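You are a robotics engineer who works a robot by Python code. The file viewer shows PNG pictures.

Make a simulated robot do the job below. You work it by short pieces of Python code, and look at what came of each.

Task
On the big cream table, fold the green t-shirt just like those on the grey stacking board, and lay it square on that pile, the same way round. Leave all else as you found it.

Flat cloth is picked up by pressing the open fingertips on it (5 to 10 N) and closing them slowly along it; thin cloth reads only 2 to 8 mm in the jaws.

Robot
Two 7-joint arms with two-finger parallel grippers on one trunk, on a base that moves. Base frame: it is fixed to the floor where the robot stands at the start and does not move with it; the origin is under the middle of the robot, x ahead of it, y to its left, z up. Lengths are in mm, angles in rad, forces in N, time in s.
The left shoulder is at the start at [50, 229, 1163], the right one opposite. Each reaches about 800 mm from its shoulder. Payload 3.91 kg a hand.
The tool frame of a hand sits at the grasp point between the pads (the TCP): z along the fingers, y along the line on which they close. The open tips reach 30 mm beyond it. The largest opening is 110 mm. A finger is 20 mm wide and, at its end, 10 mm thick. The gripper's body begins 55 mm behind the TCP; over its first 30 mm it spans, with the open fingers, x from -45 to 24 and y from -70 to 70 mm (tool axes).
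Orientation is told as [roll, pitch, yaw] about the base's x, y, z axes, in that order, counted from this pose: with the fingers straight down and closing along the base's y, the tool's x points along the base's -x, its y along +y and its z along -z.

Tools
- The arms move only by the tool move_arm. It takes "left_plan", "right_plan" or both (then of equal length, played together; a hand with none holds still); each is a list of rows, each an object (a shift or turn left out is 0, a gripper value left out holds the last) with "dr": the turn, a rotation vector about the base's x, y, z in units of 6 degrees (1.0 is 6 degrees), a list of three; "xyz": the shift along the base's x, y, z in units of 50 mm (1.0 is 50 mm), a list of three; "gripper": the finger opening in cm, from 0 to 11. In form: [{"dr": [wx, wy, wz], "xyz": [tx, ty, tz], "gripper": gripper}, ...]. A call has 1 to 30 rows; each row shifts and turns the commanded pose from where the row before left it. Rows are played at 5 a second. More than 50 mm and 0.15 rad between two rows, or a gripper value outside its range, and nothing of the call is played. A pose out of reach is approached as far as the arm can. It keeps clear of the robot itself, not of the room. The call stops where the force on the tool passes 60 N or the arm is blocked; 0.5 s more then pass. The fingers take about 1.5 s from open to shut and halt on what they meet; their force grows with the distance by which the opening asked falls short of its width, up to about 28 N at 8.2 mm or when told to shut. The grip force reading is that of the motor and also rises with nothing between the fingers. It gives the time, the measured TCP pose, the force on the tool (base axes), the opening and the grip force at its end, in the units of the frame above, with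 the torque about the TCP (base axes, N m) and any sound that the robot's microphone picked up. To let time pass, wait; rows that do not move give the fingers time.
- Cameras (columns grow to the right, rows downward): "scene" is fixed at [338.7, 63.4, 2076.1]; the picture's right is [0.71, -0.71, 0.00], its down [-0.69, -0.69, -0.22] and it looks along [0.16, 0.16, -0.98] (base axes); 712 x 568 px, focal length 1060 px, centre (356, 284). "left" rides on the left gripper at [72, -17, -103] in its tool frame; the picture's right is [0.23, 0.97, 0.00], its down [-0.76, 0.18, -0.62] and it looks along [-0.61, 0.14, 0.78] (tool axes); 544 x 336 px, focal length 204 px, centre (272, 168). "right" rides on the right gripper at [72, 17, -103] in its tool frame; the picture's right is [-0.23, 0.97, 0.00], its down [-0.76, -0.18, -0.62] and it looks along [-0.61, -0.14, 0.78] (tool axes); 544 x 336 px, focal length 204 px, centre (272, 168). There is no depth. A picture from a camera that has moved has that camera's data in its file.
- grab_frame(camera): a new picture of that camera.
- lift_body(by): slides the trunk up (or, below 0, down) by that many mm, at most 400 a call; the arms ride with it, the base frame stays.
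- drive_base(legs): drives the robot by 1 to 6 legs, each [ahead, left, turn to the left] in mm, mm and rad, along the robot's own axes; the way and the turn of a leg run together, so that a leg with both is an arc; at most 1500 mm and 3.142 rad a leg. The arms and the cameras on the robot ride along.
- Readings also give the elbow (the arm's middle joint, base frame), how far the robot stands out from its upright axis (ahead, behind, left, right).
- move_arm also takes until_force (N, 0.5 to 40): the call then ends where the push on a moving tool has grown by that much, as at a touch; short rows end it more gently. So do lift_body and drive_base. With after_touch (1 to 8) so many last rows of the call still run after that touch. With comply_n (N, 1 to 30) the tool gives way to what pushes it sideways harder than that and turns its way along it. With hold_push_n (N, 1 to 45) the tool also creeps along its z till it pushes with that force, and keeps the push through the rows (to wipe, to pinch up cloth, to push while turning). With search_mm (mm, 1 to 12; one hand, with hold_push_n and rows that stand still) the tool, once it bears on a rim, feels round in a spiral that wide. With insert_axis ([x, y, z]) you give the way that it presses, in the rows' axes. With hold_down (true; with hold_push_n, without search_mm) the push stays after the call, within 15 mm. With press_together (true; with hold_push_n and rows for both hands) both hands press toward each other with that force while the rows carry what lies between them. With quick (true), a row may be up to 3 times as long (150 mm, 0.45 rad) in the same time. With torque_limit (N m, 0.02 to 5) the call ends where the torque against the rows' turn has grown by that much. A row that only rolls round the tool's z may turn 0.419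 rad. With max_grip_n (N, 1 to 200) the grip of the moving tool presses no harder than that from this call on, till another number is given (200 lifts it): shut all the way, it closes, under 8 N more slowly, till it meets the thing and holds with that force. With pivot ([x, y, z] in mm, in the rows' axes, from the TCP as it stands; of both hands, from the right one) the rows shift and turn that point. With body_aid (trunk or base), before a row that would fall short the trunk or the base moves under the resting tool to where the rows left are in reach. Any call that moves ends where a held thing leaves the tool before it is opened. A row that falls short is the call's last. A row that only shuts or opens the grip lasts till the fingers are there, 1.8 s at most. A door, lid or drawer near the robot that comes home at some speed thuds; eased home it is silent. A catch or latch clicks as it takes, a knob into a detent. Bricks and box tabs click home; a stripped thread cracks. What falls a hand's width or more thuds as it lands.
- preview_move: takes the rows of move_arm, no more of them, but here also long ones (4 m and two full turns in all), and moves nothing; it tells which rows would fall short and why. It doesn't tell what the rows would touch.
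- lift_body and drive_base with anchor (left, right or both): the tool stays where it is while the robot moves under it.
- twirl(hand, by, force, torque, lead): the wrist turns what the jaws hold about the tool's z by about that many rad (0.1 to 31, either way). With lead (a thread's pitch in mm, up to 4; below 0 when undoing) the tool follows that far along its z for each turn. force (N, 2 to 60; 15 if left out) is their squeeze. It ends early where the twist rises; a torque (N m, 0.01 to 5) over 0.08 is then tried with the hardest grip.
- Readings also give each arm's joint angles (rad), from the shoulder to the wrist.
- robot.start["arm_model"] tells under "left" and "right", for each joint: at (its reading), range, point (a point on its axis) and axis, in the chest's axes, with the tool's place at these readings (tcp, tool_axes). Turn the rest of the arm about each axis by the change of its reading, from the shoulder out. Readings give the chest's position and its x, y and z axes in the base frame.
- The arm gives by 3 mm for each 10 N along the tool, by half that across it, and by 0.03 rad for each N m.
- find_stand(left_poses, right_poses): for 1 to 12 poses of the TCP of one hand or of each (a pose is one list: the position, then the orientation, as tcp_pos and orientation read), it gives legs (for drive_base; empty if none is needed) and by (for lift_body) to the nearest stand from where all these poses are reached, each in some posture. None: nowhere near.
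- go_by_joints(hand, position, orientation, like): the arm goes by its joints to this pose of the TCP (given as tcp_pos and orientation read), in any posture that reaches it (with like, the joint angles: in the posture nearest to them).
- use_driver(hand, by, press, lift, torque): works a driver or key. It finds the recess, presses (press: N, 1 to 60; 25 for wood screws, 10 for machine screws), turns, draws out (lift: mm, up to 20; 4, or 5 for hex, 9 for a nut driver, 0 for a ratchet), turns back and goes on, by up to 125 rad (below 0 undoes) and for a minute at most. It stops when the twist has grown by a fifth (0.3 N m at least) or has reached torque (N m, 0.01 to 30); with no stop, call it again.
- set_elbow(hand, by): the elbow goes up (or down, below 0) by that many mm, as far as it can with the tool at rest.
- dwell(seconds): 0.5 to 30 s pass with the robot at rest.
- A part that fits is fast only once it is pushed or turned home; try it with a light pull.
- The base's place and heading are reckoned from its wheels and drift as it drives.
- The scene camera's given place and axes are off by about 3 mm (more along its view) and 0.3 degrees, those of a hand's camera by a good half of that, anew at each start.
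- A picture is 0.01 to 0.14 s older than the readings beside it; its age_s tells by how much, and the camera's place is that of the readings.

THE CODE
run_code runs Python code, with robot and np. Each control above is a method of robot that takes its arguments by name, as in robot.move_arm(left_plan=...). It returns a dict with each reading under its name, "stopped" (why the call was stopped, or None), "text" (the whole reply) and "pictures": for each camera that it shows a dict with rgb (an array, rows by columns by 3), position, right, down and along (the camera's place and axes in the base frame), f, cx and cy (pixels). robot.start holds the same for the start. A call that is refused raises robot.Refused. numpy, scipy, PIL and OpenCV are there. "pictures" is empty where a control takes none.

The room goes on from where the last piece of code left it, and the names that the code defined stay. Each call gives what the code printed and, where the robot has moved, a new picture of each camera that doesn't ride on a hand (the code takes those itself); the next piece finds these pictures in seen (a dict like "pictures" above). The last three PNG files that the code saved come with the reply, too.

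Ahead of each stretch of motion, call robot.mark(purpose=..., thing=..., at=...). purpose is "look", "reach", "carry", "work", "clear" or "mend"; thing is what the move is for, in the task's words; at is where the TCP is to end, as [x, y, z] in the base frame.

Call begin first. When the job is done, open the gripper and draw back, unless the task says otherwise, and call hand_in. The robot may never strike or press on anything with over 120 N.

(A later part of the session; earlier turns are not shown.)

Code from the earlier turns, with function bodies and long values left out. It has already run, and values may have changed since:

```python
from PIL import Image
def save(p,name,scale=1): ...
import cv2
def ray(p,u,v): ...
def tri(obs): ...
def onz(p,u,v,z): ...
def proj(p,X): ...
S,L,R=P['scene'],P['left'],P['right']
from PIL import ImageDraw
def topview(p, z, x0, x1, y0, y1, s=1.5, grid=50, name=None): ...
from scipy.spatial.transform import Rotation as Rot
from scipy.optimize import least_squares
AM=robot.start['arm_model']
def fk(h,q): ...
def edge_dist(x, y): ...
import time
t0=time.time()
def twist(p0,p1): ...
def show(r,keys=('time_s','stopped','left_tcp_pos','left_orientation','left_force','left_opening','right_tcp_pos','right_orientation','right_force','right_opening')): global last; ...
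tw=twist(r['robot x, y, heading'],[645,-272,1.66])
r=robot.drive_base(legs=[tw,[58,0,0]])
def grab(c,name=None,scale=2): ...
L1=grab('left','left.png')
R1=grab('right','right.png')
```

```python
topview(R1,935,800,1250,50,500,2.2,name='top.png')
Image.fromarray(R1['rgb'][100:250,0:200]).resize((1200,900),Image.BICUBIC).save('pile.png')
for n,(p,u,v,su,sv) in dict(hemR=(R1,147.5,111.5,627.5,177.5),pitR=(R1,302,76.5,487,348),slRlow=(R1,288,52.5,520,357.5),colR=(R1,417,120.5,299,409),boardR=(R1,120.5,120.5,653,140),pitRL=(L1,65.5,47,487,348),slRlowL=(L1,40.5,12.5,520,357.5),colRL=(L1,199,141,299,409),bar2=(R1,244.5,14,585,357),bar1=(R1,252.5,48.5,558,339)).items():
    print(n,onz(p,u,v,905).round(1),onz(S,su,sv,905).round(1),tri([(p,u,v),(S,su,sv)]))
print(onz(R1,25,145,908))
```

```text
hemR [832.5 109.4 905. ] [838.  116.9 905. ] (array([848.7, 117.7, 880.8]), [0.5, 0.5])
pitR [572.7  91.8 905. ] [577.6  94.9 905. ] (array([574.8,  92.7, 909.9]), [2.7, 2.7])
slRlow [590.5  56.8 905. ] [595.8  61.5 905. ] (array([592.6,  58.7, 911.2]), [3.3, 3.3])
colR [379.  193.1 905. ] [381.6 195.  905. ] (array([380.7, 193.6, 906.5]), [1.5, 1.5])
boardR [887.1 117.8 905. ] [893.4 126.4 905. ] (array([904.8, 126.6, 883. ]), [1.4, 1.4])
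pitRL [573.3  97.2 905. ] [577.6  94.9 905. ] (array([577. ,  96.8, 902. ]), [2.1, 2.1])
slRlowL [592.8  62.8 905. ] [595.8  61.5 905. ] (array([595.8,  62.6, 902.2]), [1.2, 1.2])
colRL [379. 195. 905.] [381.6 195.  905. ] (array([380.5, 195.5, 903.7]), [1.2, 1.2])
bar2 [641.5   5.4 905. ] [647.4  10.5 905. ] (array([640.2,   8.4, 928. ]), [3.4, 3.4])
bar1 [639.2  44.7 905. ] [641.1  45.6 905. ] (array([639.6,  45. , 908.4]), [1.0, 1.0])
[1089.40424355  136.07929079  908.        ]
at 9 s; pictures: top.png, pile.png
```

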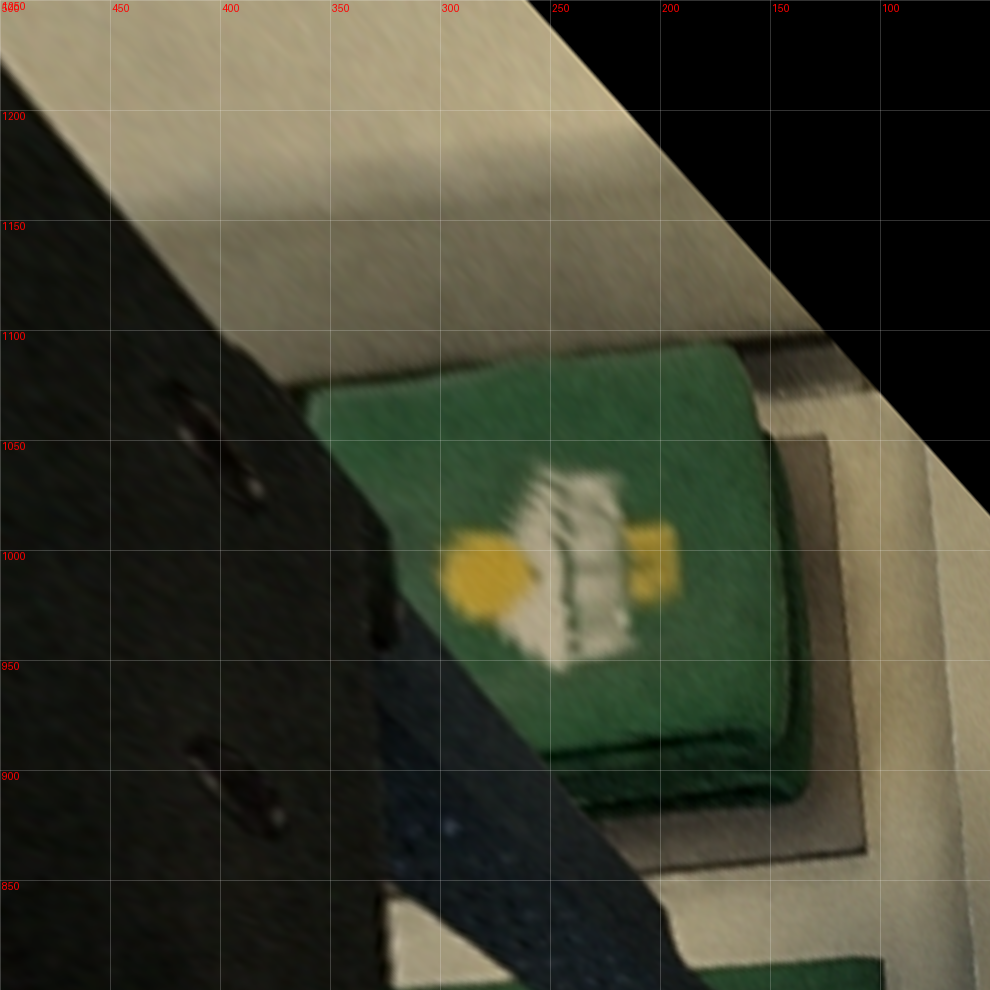

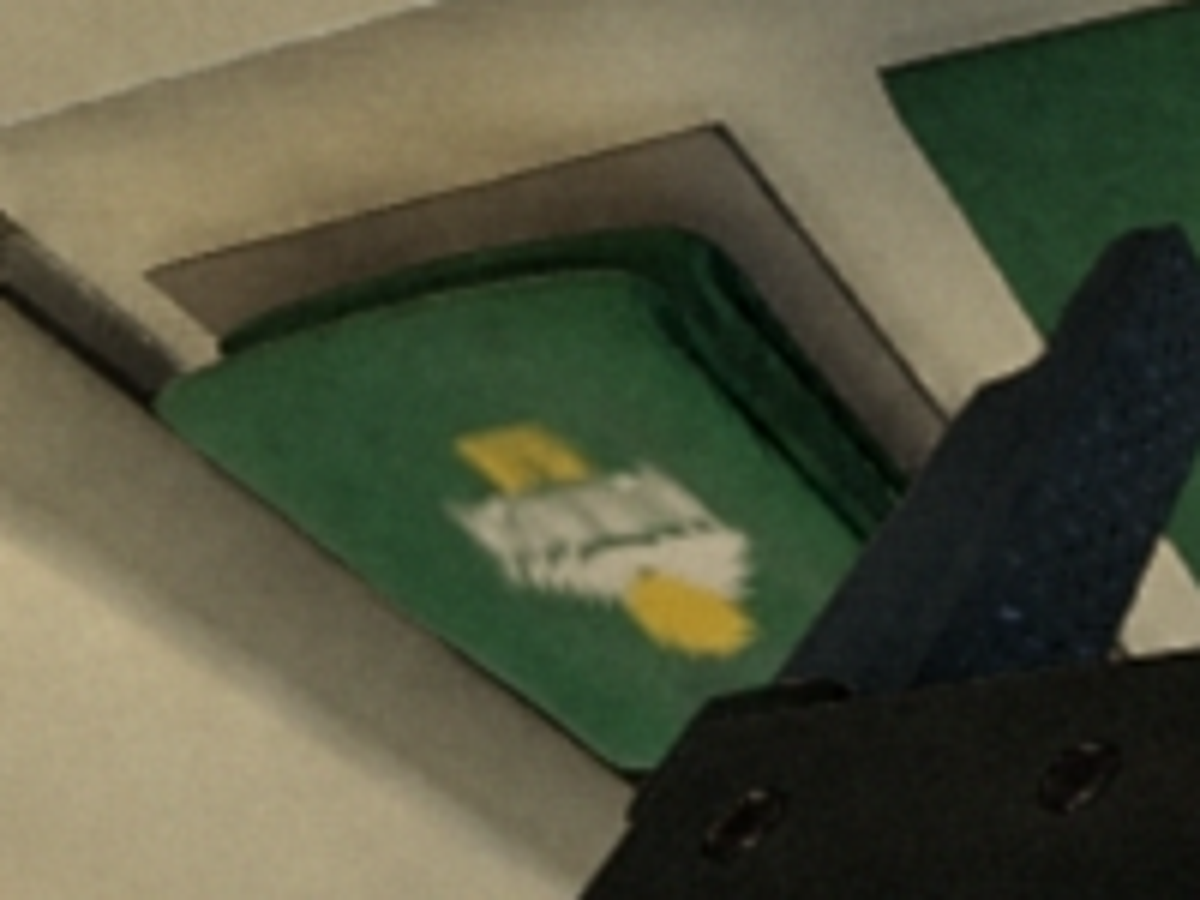

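```python
def enh(a,g=0.6):
    return (255*(a/255.)**g).astype(np.uint8)
Image.fromarray(enh(R['rgb'][140:336,0:330][::-1,::-1])).resize((1320,784),Image.BICUBIC).save('a.png')
Image.fromarray(enh(R1['rgb'][::-1,::-1])).resize((1360,840),Image.BICUBIC).save('b.png')
topview(R1,905,600,2000,-200,1500,0.7,grid=100,name='c.png')
```

```text
at 9 s; pictures: a.png, b.png, c.png
```

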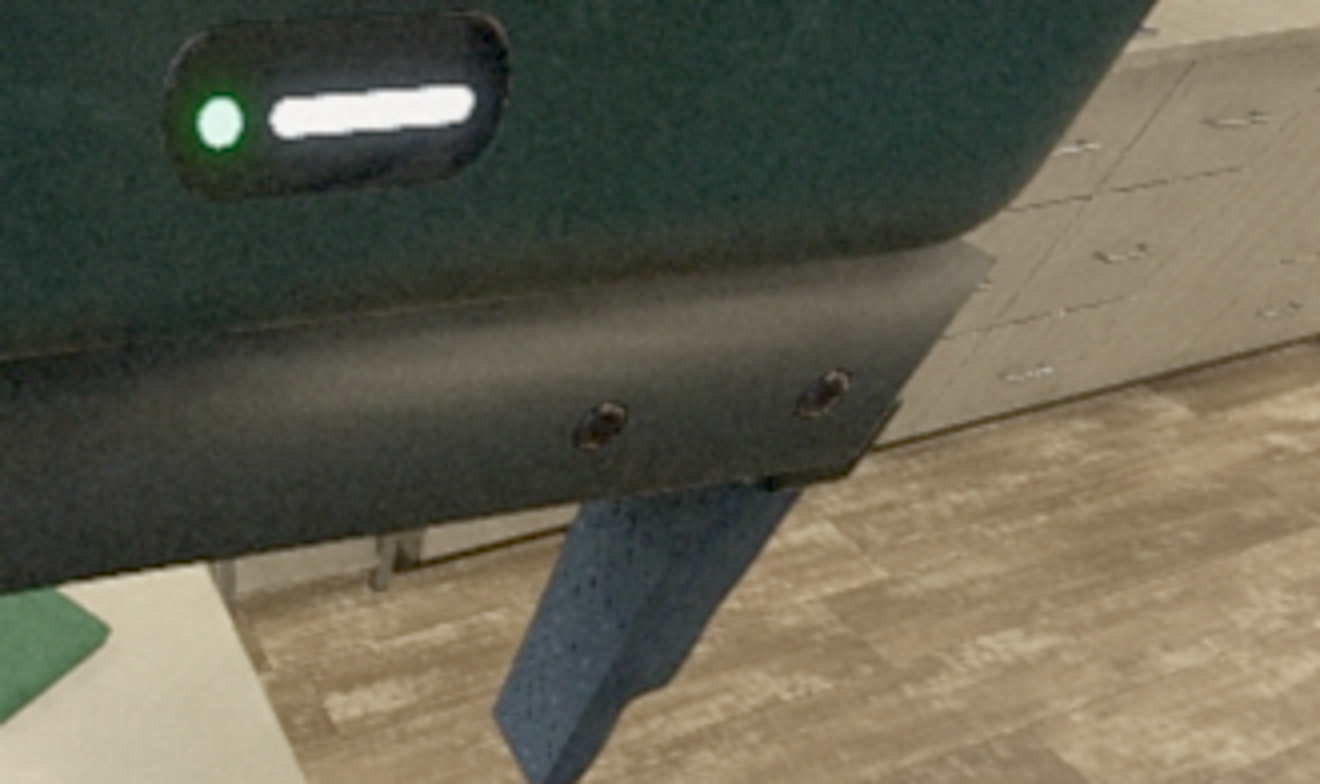

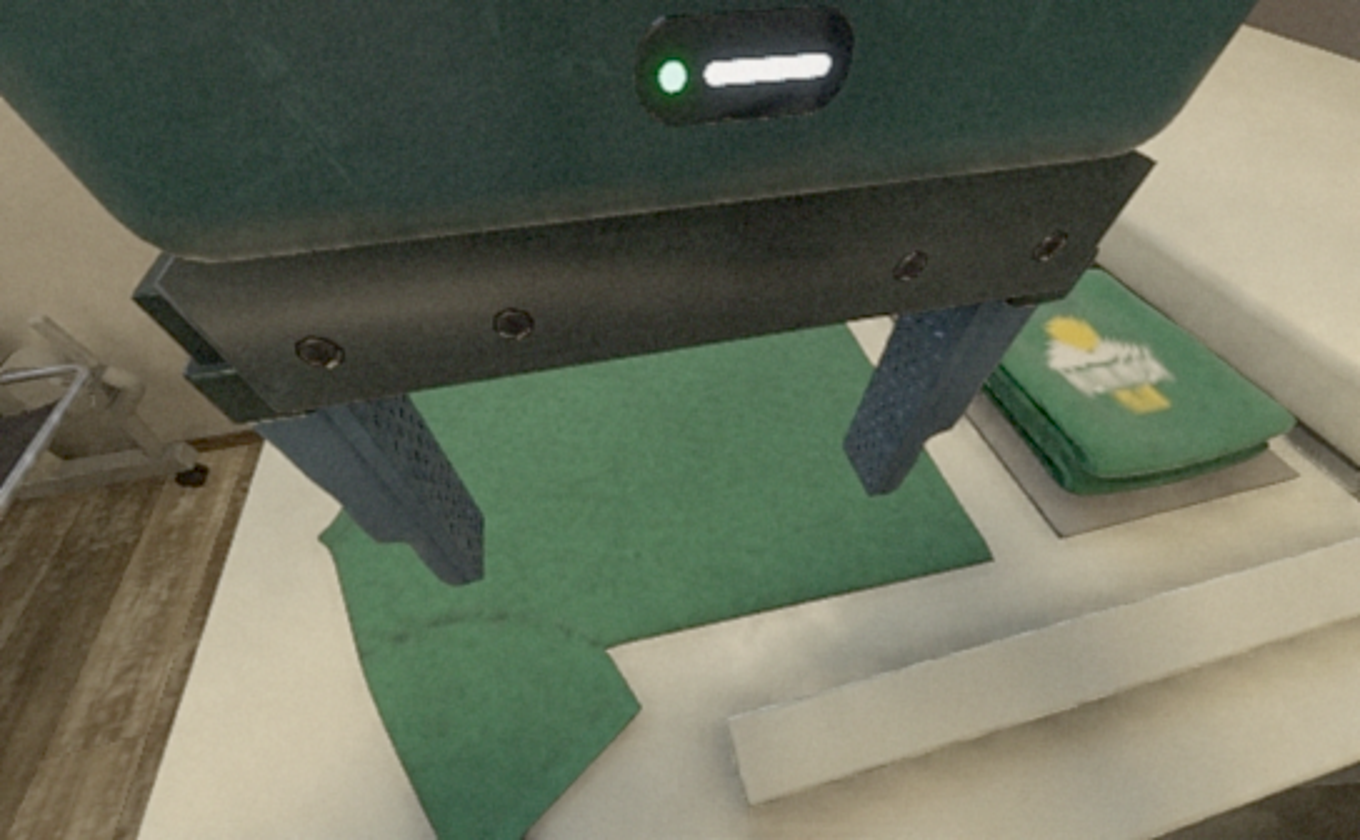

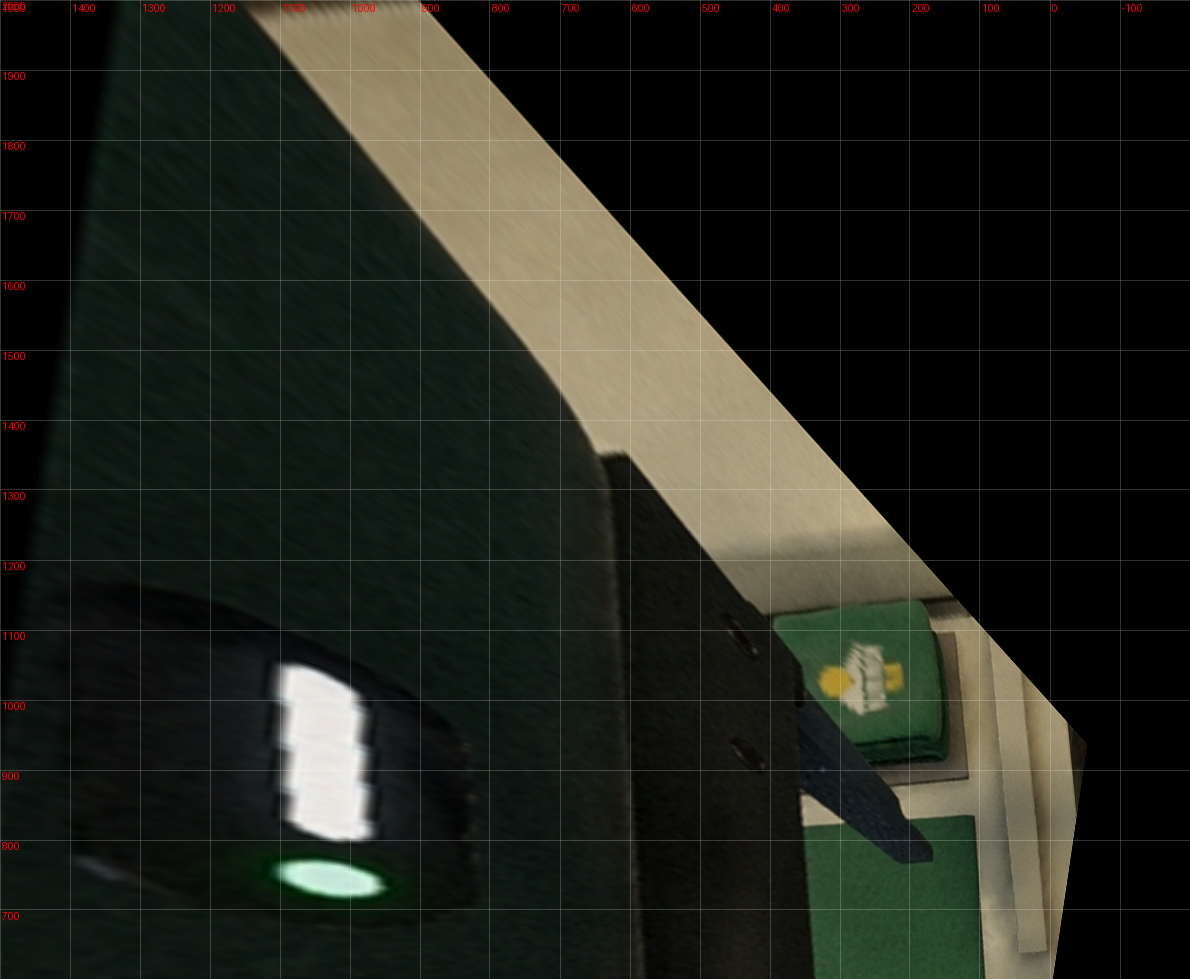

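```python
R0=np.diag([-1.,1,-1])
def Rof(o): return Rot.from_euler('xyz',o)
def tool(o): return Rof(o).as_matrix()@R0
def cur(h,r=None):
    r=r or last
    return np.array(r[h+'_tcp_pos'],float),Rof(r[h+'_orientation'])
def ori(yaw,fwd=0,side=0):
    # fwd>0: fingers lean towards the heading 'yaw'; side>0: fingers lean to the left of it
    return Rot.from_euler('z',yaw)*Rot.from_euler('y',-fwd)*Rot.from_euler('x',side)
def rows_from(p0,r0,poses,grips=None):
    rows=[];p,rr=p0,r0
    for i,(q,rq) in enumerate(poses):
        row={'xyz':((np.array(q)-p)/50).tolist(),'dr':((rq*rr.inv()).as_rotvec()/np.radians(6)).tolist()}
        if grips is not None and grips[i] is not None: row['gripper']=float(grips[i])
        rows.append(row);p,rr=np.array(q,float),rq
    return rows
def ease(n):
    t=np.arange(1,n+1)/n
    return 0.55*t+0.45*(0.5-0.5*np.cos(np.pi*t))
def seg(p0,r0,p1,r1,n,via=None):
    rv=(r1*r0.inv()).as_rotvec();out=[]
    p1=np.array(p1,float)
    for s in ease(n):
        if via is None: p=p0+(p1-p0)*s
        else: p=(1-s)**2*p0+2*s*(1-s)*np.array(via,float)+s*s*p1
        out.append((p,Rot.from_rotvec(rv*s)*r0))
    return out
def ok(rows,vm=48,wm=0.14):
    return all(np.linalg.norm(r['xyz'])*50<=vm and np.linalg.norm(r['dr'])*np.radians(6)<=wm for r in rows)
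def plan(T,vm=45,wm=0.13,nmin=1,start=None):
    # T: {hand:(pos,rot,grip,via)}
    for n in range(nmin,31):
        out={}
        for h,t in T.items():
            p0,r0=cur(h) if start is None else start[h]
            g=t[2] if len(t)>2 else None; via=t[3] if len(t)>3 else None
            out[h+'_plan']=rows_from(p0,r0,seg(p0,r0,t[0],t[1],n,via),[g]*n)
        if all(ok(v,vm,wm) for v in out.values()): return out
    raise Exception('too long')
last=r
pl=plan({'right':([960,195,1095],ori(1.66),11),'left':([440,200,1110],ori(1.66),11)})
print(len(pl['left_plan']),robot.preview_move(**pl)['text'])
```

```text
11 every row is in reach
at 9 s; pictures: scene
```

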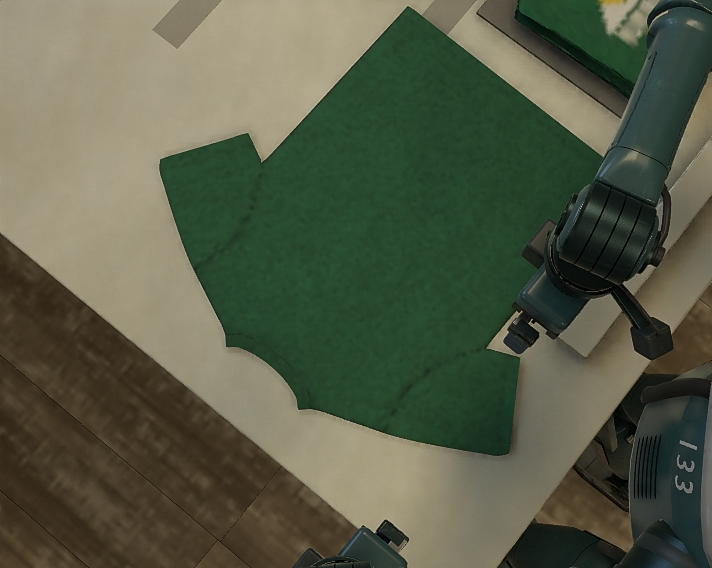

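```python
robot.mark(purpose='look',thing='pile on the grey stacking board',at=[960,195,1095])
r=robot.move_arm(**pl);show(r);print(r['right_elbow'],r['left_elbow'],r['chest position'],list(r['pictures']))
R2=grab('right');L2=grab('left')
Image.fromarray(enh(R2['rgb'][::-1,::-1],0.75)).resize((1360,840),Image.BICUBIC).save('b.png')
topview(R2,945,830,1150,80,440,3,name='top.png')
```

```text
time_s: 11.4 | stopped: None | left_tcp_pos: [440.8, 200.2, 1110.2] | left_orientation: [0.005, 0.0, 1.658] | left_force: [0.1, -0.1, -0.1] | left_opening: 109.9 | right_tcp_pos: [960.4, 194.9, 1093.8] | right_orientation: [0.002, 0.0, 1.662] | right_force: [-0.1, -0.3, 0.1] | right_opening: 109.9
[1139.2, -24.0, 1183.2] [215.1, 5.9, 1336.2] [627.4, -208.7, 1162.0] []
at 11 s; pictures: scene, b.png, top.png
```

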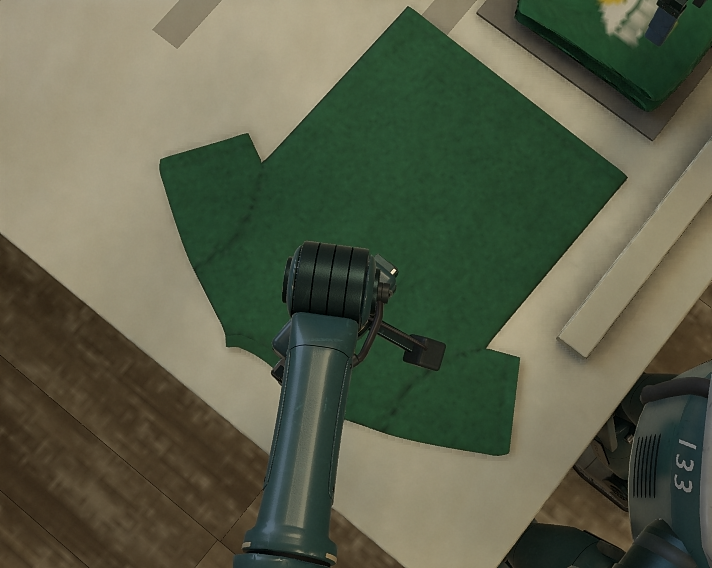

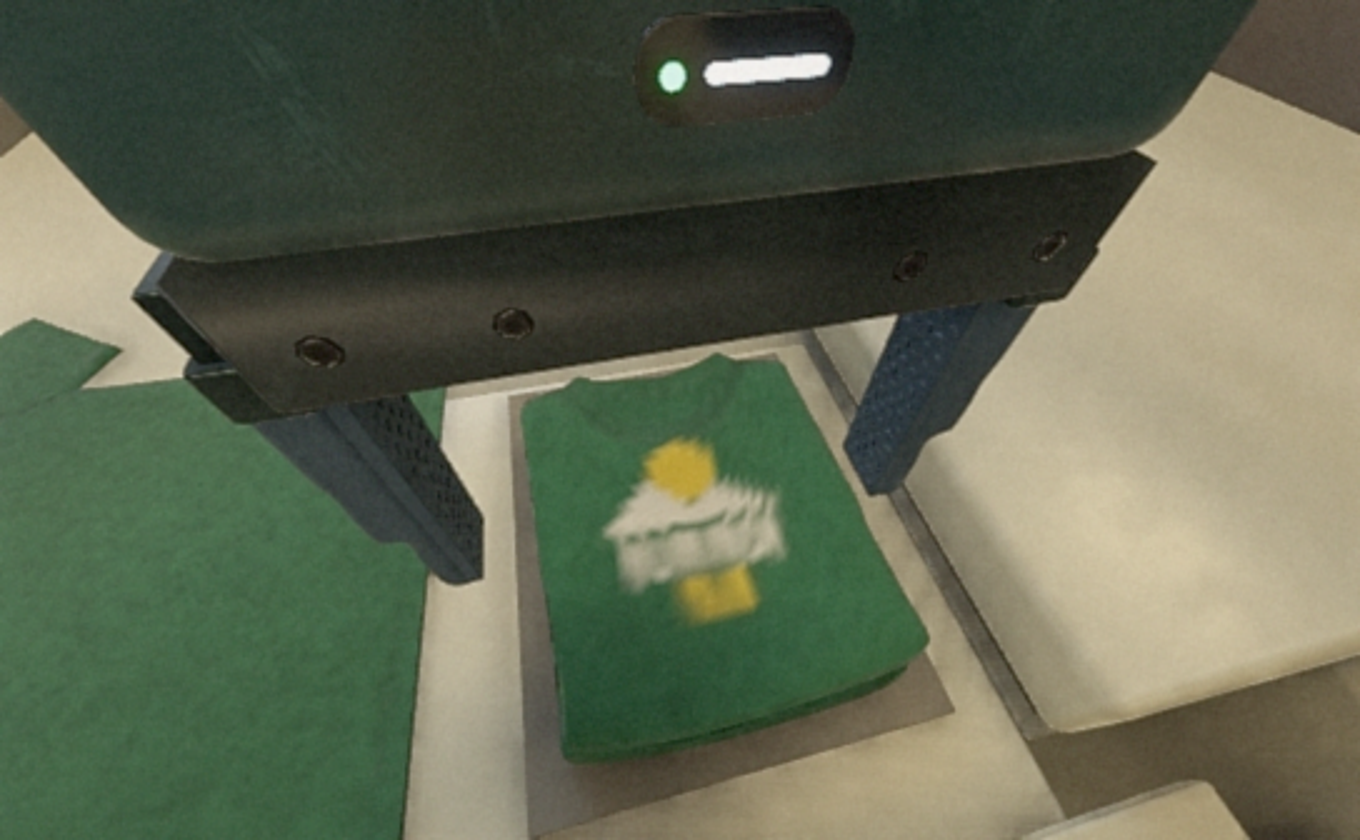

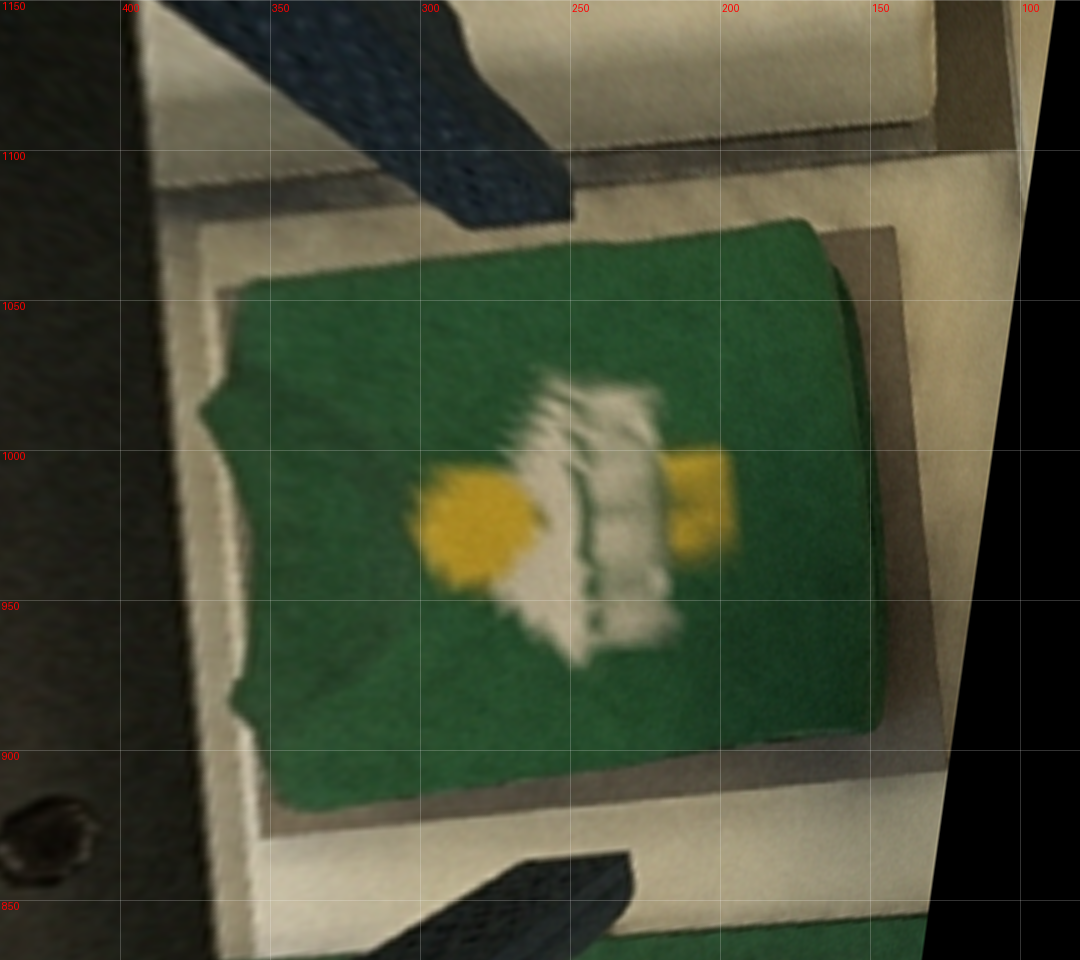

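```python
from scipy import ndimage as ndi
def yellow(p):
    a=p['rgb'].astype(int);m=(a[...,0]-a[...,2]>75)&(a[...,1]-a[...,2]>55)&(a[...,0]>110)
    l,n=ndi.label(m);return [(np.round(ndi.center_of_mass(l==i)[::-1],1),int((l==i).sum())) for i in range(1,n+1) if (l==i).sum()>20]
for p in (S,R1,R2): print(yellow(p))
y1=yellow(R1);y2=yellow(R2);ys=yellow(S)
print(tri([(R1,*y1[0][0]),(R2,*y2[0][0])]),tri([(R1,*y1[1][0]),(R2,*y2[1][0])]))
print(tri([(S,*ys[-1][0]),(R2,*y2[0][0])]))
topview(R2,908,780,1150,80,440,3,name='a.png')
topview(S,950,830,1150,80,440,3,name='b.png')
topview(R2,950,830,1150,80,440,3,name='top.png')
```

```text
[(array([611.2,   1.5]), 85), (array([662.2,  24.9]), 377)]
[(array([ 86.2, 176.1]), 94), (array([113.9, 201.6]), 170)]
[(array([255. ,  98.5]), 340), (array([270.9, 146.9]), 463)]
(array([985.3, 203.1, 943.3]), [4.5, 4.5]) (array([975.1, 273.2, 946.8]), [4.9, 4.9])
(array([984.4, 207.8, 948.9]), [2.1, 2.1])
at 11 s; pictures: a.png, b.png, top.png
```

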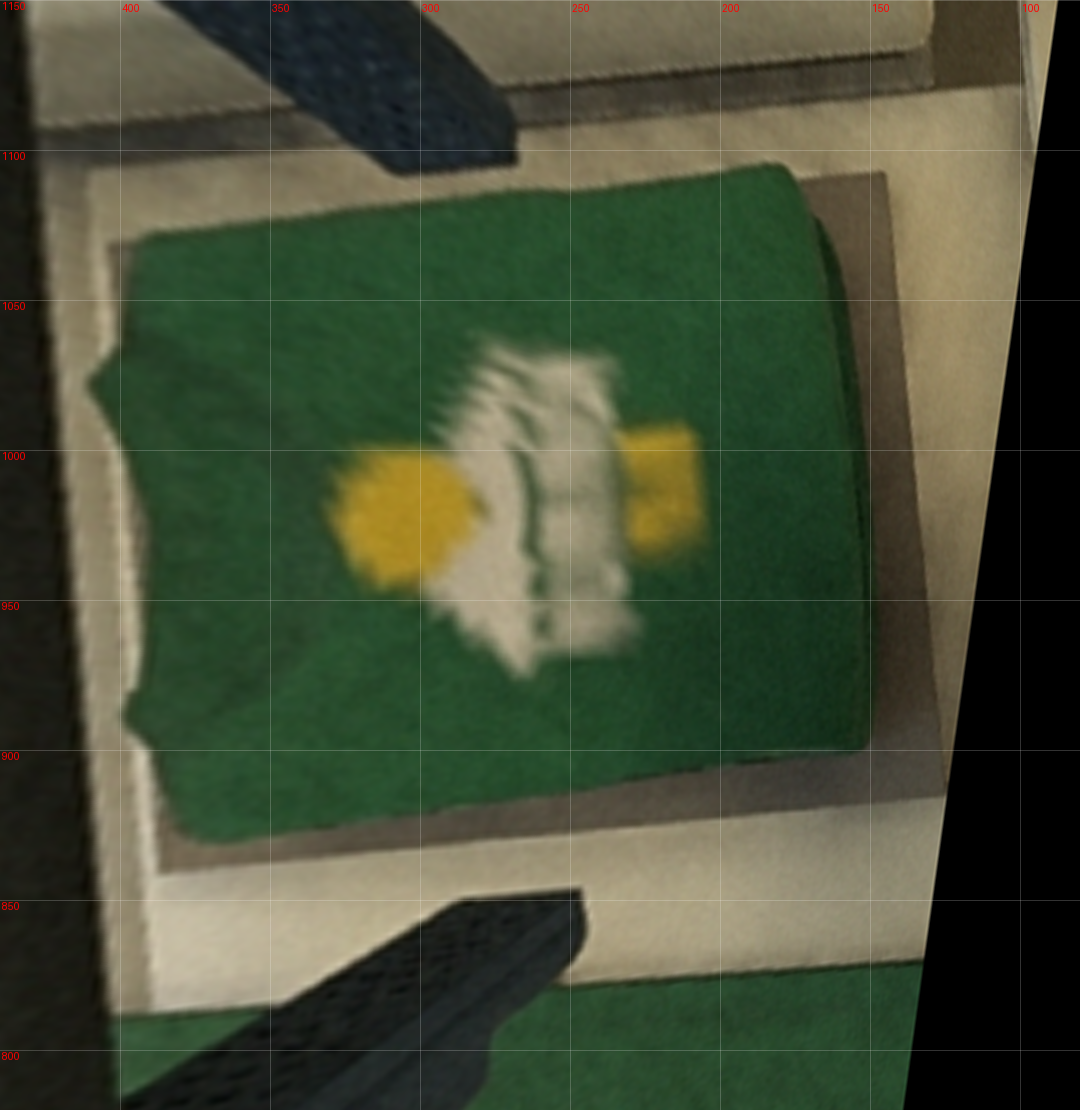

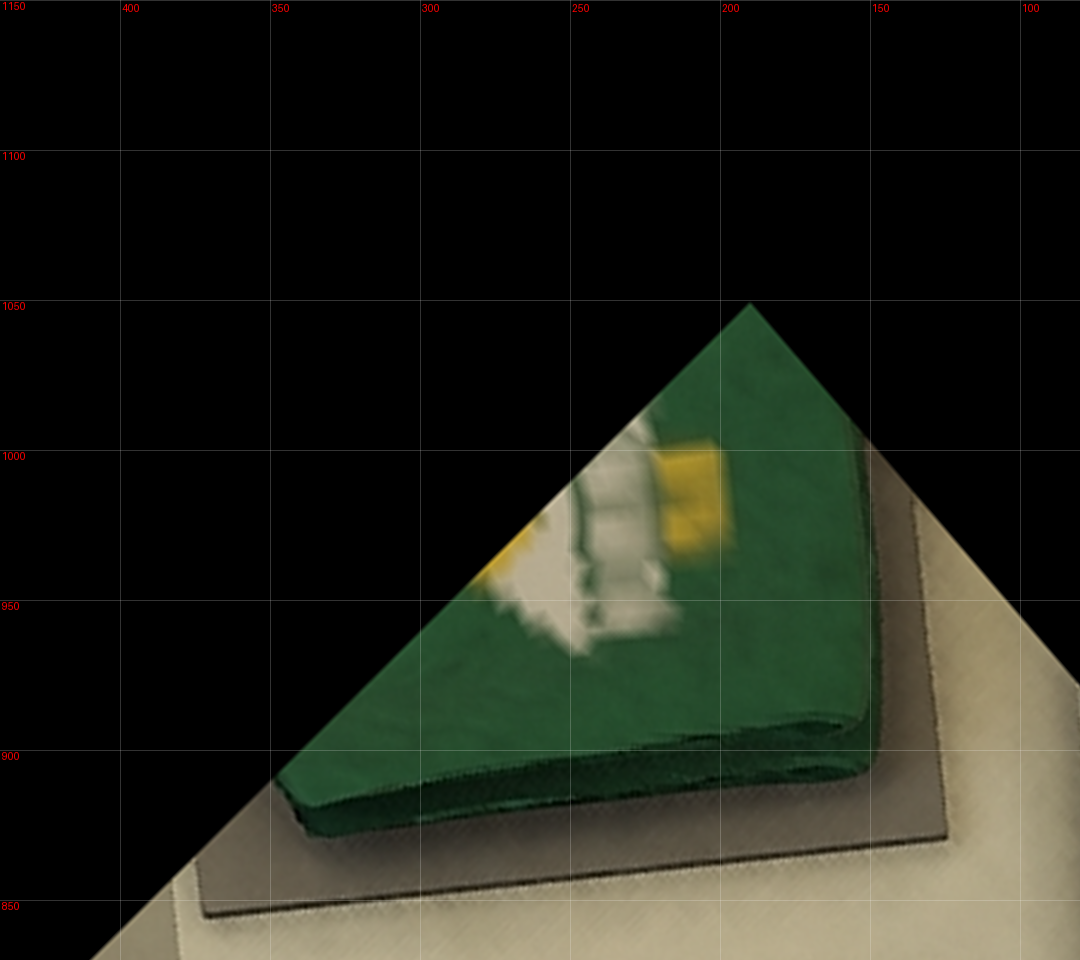

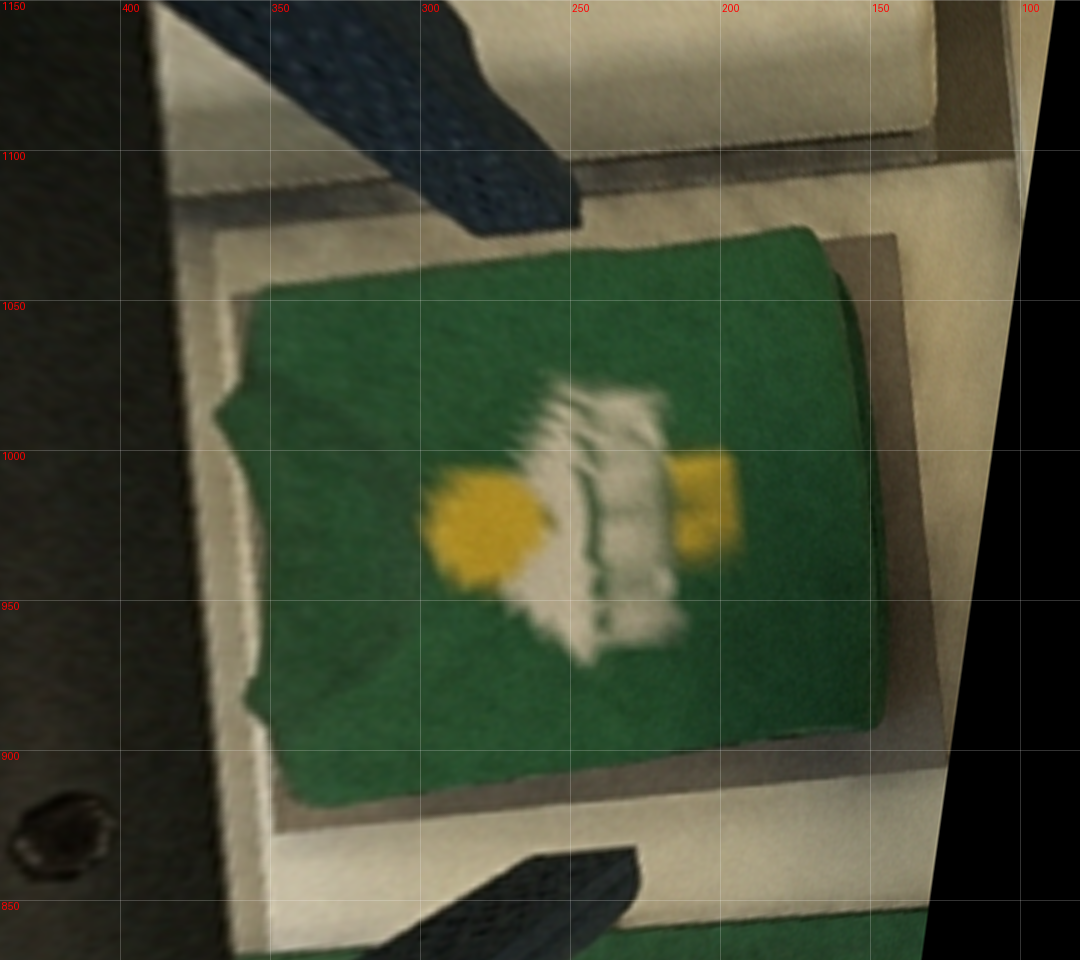

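```python
ZT=905.
O=np.array([377.8,248.6,0])+np.array([-3,-1,0]);YAW=0.0749
U=np.array([np.cos(YAW),np.sin(YAW),0]);V=np.array([-np.sin(YAW),np.cos(YAW),0]);Z=np.array([0,0,1.])
HV=YAW+np.pi/2
def W(u,v,h=0): return O+u*U+v*V+(ZT+h)*Z
def uvh(p): d=np.asarray(p)-O;return np.array([d@U,d@V,d[2]-ZT]).round(1)
def tcp_of(tip,rot): return np.array(tip)-30*(rot.as_matrix()@R0)[:,2]
def tip_of(h,r=None):
    p,rot=cur(h,r);return p+30*(rot.as_matrix()@R0)[:,2]
def shirtview(p,h=2,u0=-60,u1=520,v0=-300,v1=300,s=2,grid=50,name=None,g=0.8):
    # as the robot sees it: up = +v, right = +u
    Hh=int((v1-v0)*s);Ww=int((u1-u0)*s)
    uu,vv=np.meshgrid(u0+np.arange(Ww)/s,v1-np.arange(Hh)/s)
    X=O+uu[...,None]*U+vv[...,None]*V+(ZT+h)*Z
    uv=proj(p,X).astype(np.float32);uv[((X-p['position'])@p['along'])<=0]=-10
    I=Image.fromarray(enh(cv2.remap(p['rgb'],uv[...,0],uv[...,1],cv2.INTER_CUBIC),g));d=ImageDraw.Draw(I,'RGBA')
    for u in range(int(np.ceil(u0/grid))*grid,int(u1)+1,grid):
        d.line([((u-u0)*s,0),((u-u0)*s,Hh)],fill=(255,255,255,45));d.text(((u-u0)*s+2,2),str(u),fill=(255,0,0,255))
    for v in range(int(np.ceil(v0/grid))*grid,int(v1)+1,grid):
        d.line([(0,(v1-v)*s),(Ww,(v1-v)*s)],fill=(255,255,255,45));d.text((2,(v1-v)*s),str(v),fill=(255,0,0,255))
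    if name:I.save(name)
    return I
rl=ori(HV,np.radians(24));rr=ori(HV,np.radians(4))
for hh in (45,0):
    pl=plan({'left':(tcp_of(W(132,233,hh+4),rl),rl,3.5),'right':(tcp_of(W(421,156,hh),rr),rr,3.5,[860,380,1090])})
    print(len(pl['left_plan']),robot.preview_move(**pl)['text'])
pl=plan({'left':(tcp_of(W(132,233,49),rl),rl,3.5),'right':(tcp_of(W(421,156,45),rr),rr,3.5,[860,380,1090])})
print(tcp_of(W(132,233,49),rl),tcp_of(W(421,156,45),rr))
```

```text
10 left hand would fall short: row 3, 4, 5, 6, 7, 8, 9, 10 (row 3: joint 1, 2 at its end (1 is at the shoulder); short by 5.0 mm and 0.0 rad; another posture of the arm reaches the last pose; with body_aid the robot looks for a place from which the rows are in reach)
10 left hand would fall short: row 3, 4, 5, 6, 7, 8, 9, 10 (row 3: joint 1, 2 at its end (1 is at the shoulder); short by 5.0 mm and 0.0 rad; another posture of the arm reaches the last pose; with body_aid the robot looks for a place from which the rows are in reach)
[489.90760814 477.6564094  981.40636373] [783.10276302 432.57922177 979.92692151]
at 11 s; pictures: scene
```

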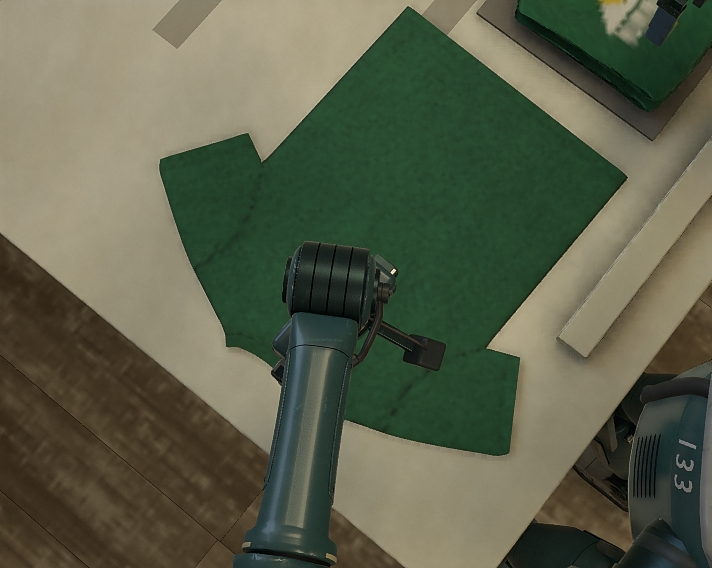

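```python
def chest(r=None):
    r=r or last
    return np.array(r['chest position'],float),np.array(r['chest axes'],float).T
def fkb(h,q,ch=None):
    c,A=ch or chest();t,Rm,pts=fk(h,q);return c+A@t,A@Rm,pts@A.T+c
def ik(h,pos,rot,q0,ch=None,w=0.5):
    Rt=rot.as_matrix()@R0;rg=np.array(AM[h]['range'])
    def f(q):
        t,Rm,_=fkb(h,q,ch)
        return np.r_[t-pos,200*Rot.from_matrix(Rt@Rm.T).as_rotvec(),w*(q-q0)]
    s=least_squares(f,np.clip(q0,rg[:,0]+.06,rg[:,1]-.06),bounds=(rg[:,0]+.05,rg[:,1]-.05))
    return s.x,np.linalg.norm(s.fun[:6])
ql=np.array(last['left_joint angles']);qr=np.array(last['right_joint angles']);print(ql,qr)
print(AM['left']['range'])
tgt=tcp_of(W(132,225,85),rl)
rng=np.random.default_rng(0);rg=np.array(AM['left']['range']);sols=[]
for i in range(60):
    q,e=ik('left',tgt,rl,rng.uniform(rg[:,0],rg[:,1]),w=0.2)
    if e<1: sols.append(q)
for q in sorted(sols,key=lambda q:np.abs(q-ql).sum()):
    path=[fkb('left',ql+(q-ql)*s) for s in np.linspace(0,1,21)]
    print(q.round(2),fkb('left',q)[2][3].round(),'minz',min(p[0][2] for p in path).round(),min(p[2][3][2] for p in path).round(),'len',round(sum(np.linalg.norm(a[0]-b[0]) for a,b in zip(path,path[1:]))))
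```

```text
[-0.815  2.532  1.054  1.82  -0.995  1.419 -2.136] [ 1.752  1.333 -1.368  1.963 -1.377  1.902 -2.48 ]
[[-1.15192, 2.96706], [-0.40143, 2.56563], [-2.56563, 2.56563], [0.03491, 2.51327], [-2.86234, 2.86234], [-2.00713, 2.00713], [-3.00197, 3.00197]]
[ 1.52  0.1  -1.29  0.76 -2.05  1.38 -2.51] [ 357.  129. 1151.] minz 869.0 1025.0 len 1230
[ 1.64  0.11 -1.61  0.76 -1.76  1.26 -2.47] [ 353.  129. 1182.] minz 865.0 1038.0 len 1189
[ 1.69  0.11 -1.74  0.76 -1.63  1.21 -2.46] [ 354.  128. 1195.] minz 862.0 1042.0 len 1175
[ 1.71  0.1  -1.8   0.76 -1.58  1.19 -2.46] [ 355.  127. 1200.] minz 861.0 1043.0 len 1171
[ 1.76  0.09 -1.93  0.76 -1.46  1.14 -2.46] [ 359.  126. 1212.] minz 857.0 1044.0 len 1161
[ 1.76  0.09 -1.94  0.76 -1.44  1.13 -2.46] [ 360.  126. 1214.] minz 856.0 1045.0 len 1160
[ 1.76  0.09 -1.95  0.76 -1.44  1.13 -2.46] [ 360.  126. 1214.] minz 856.0 1045.0 len 1159
[ 1.8   0.07 -2.06  0.76 -1.32  1.09 -2.47] [ 365.  124. 1224.] minz 853.0 1045.0 len 1153
[ 1.84  0.05 -2.16  0.76 -1.22  1.05 -2.49] [ 370.  123. 1232.] minz 849.0 1046.0 len 1150
[ 1.94 -0.05 -2.52  0.76 -0.82  0.93 -2.58] [ 396.  117. 1257.] minz 832.0 1044.0 len 1150
[ 1.23 -0.28 -0.    0.77 -0.18 -1.6   0.19] [ 456.  115. 1082.] minz 918.0 962.0 len 1836
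[ 1.24 -0.21 -0.17  0.77 -0.02 -1.6   0.26] [ 439.  118. 1082.] minz 923.0 969.0 len 1773
[ 1.25 -0.15 -0.33  0.77  0.15 -1.6   0.33] [ 423.  121. 1085.] minz 928.0 976.0 len 1716
[ 1.27 -0.11 -0.45  0.77  0.27 -1.59  0.38] [ 411.  123. 1089.] minz 931.0 982.0 len 1674
[ 1.29 -0.07 -0.56  0.77  0.38 -1.57  0.42] [ 401.  124. 1094.] minz 934.0 988.0 len 1638
[ 1.34 -0.01 -0.75  0.77  0.57 -1.54  0.49] [ 385.  127. 1105.] minz 937.0 998.0 len 1577
[ 1.35 -0.   -0.77  0.77  0.6  -1.53  0.5 ] [ 383.  127. 1107.] minz 937.0 1000.0 len 1569
[ 1.37  0.02 -0.86  0.77  0.68 -1.51  0.52] [ 377.  128. 1113.] minz 938.0 1004.0 len 1543
[ 1.4   0.04 -0.95  0.77  0.77 -1.49  0.55] [ 371.  128. 1121.] minz 939.0 1009.0 len 1515
[ 1.58  0.11 -1.46  0.77  1.24 -1.32  0.66] [ 353.  129. 1167.] minz 934.0 1032.0 len 1379
[ 1.65  0.11 -1.64  0.77  1.41 -1.25  0.68] [ 353.  128. 1185.] minz 929.0 1039.0 len 1337
[ 1.7   0.11 -1.77  0.77  1.53 -1.2   0.68] [ 355.  127. 1197.] minz 923.0 1042.0 len 1310
[ 1.72  0.1  -1.83  0.77  1.59 -1.18  0.68] [ 356.  127. 1203.] minz 919.0 1043.0 len 1298
[ 1.79  0.08 -2.02  0.77  1.77 -1.1   0.68] [ 363.  125. 1220.] minz 907.0 1045.0 len 1267
[ 1.84  0.05 -2.18  0.77  1.94 -1.04  0.65] [ 371.  123. 1234.] minz 893.0 1046.0 len 1246
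[ 1.92 -0.02 -2.44  0.77  2.23 -0.95  0.59] [ 389.  119. 1252.] minz 866.0 1045.0 len 1230
at 11 s; pictures: none, as the robot has not moved
```

```python
tgt=tcp_of(W(132,215,105),rl)
qlike,e=ik('left',tgt,rl,np.array([1.7,0.11,-1.77,0.77,1.53,-1.2,0.68]));print(qlike.round(2),e)
robot.mark(purpose='reach',thing='green t-shirt (far sleeve)',at=tgt.round().tolist())
try:
    r=robot.go_by_joints(hand='left',position=tgt.tolist(),orientation=rl.as_euler('xyz').tolist(),like=qlike.tolist())
    show(r);print(r['text'])
except robot.Refused as ex: print('refused',ex)
```

```text
[ 1.74  0.14 -1.76  0.85  1.54 -1.23  0.72] 0.000360190398474261
time_s: 17.2 | stopped: None | left_tcp_pos: [491.0, 460.1, 1037.0] | left_orientation: [0.002, -0.42, 1.648] | left_force: [-0.1, -0.1, 0.0] | left_opening: 109.9 | right_tcp_pos: [959.7, 196.0, 1094.2] | right_orientation: [0.0, 0.0, 1.66] | right_force: [0.2, -0.3, 0.0] | right_opening: 109.9
time_s: 17.2
left_tcp_pos: [491.0, 460.1, 1037.0]
left_orientation: [0.002, -0.42, 1.648]
left_force: [-0.1, -0.1, 0.0]
left_torque: [0.02, 0.0, -0.02]
left_opening: 109.9
left_grip_force: 0.0
left_joint angles: [1.716, 0.147, -1.703, 0.846, 1.478, -1.26, 0.723]
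left_elbow: [343.0, 125.0, 1202.8]
right_tcp_pos: [959.7, 196.0, 1094.2]
right_orientation: [0.0, 0.0, 1.66]
right_force: [0.2, -0.3, 0.0]
right_torque: [0.04, 0.02, 0.02]
right_opening: 109.9
right_grip_force: 0.0
right_joint angles: [1.784, 1.332, -1.4, 1.962, -1.374, 1.897, -2.478]
right_elbow: [1138.9, -24.1, 1184.0]
trunk travel left (down, up): [-383.0, 120.0]
robot x, y, heading: [630.5, -209.7, 1.659]
stands out: [700.0, 300.0, 330.0, 590.0]
chest position: [627.3, -208.4, 1161.2]
chest axes: [[-0.086, 0.9963, 0.0], [-0.9963, -0.086, 0.0], [0.0, 0.0, 1.0]]
at 17 s; pictures: scene
```

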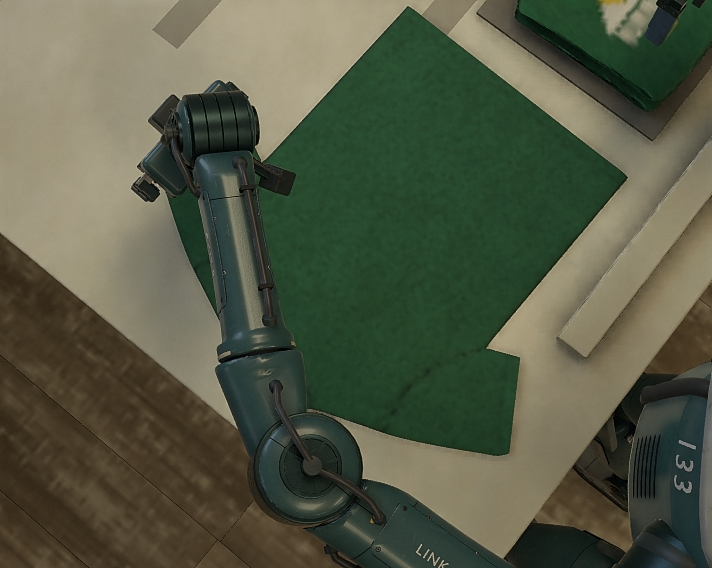

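```python
pl=plan({'left':(tcp_of(W(132,230,34),rl),rl,3.5),'right':(tcp_of(W(421,154,30),rr),rr,3.5,[840,400,1090])})
pv=robot.preview_move(**pl)['text'];print(len(pl['left_plan']),pv)
if pv.startswith('every'):
    robot.mark(purpose='reach',thing='green t-shirt (far sleeve and hem corner)',at=tcp_of(W(132,230,0),rl).round().tolist())
    r=robot.move_arm(**pl);show(r);print(r['left_joint angles'],r['right_joint angles'],r['chest position'])
    L3=grab('left');R3=grab('right')
    print(uvh(tip_of('left')),uvh(tip_of('right')))
    shirtview(L3,2,20,260,130,300,4,10,'a.png');shirtview(R3,2,320,560,60,230,4,10,'b.png')
    Image.fromarray(np.vstack([enh(L3['rgb'][::-1,::-1],.75),enh(R3['rgb'][::-1,::-1],.75)])).resize((1088,1344),Image.BICUBIC).save('c.png')
```

```text
10 every row is in reach
time_s: 19.6 | stopped: None | left_tcp_pos: [490.4, 474.9, 966.8] | left_orientation: [0.0, -0.421, 1.646] | left_force: [-0.4, -0.2, 0.2] | left_opening: 34.8 | right_tcp_pos: [783.2, 430.7, 965.1] | right_orientation: [-0.002, -0.068, 1.642] | right_force: [0.1, -0.2, -0.1] | right_opening: 34.8
[1.581, 0.089, -1.707, 0.721, 1.419, -1.152, 0.679] [1.529, 0.431, -1.504, 0.951, -1.667, 1.531, -2.611] [627.3, -208.3, 1161.4]
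[132.3 230.3  34.4] [421.  154.1  30.2]
at 20 s; pictures: scene, a.png, b.png, c.png
```

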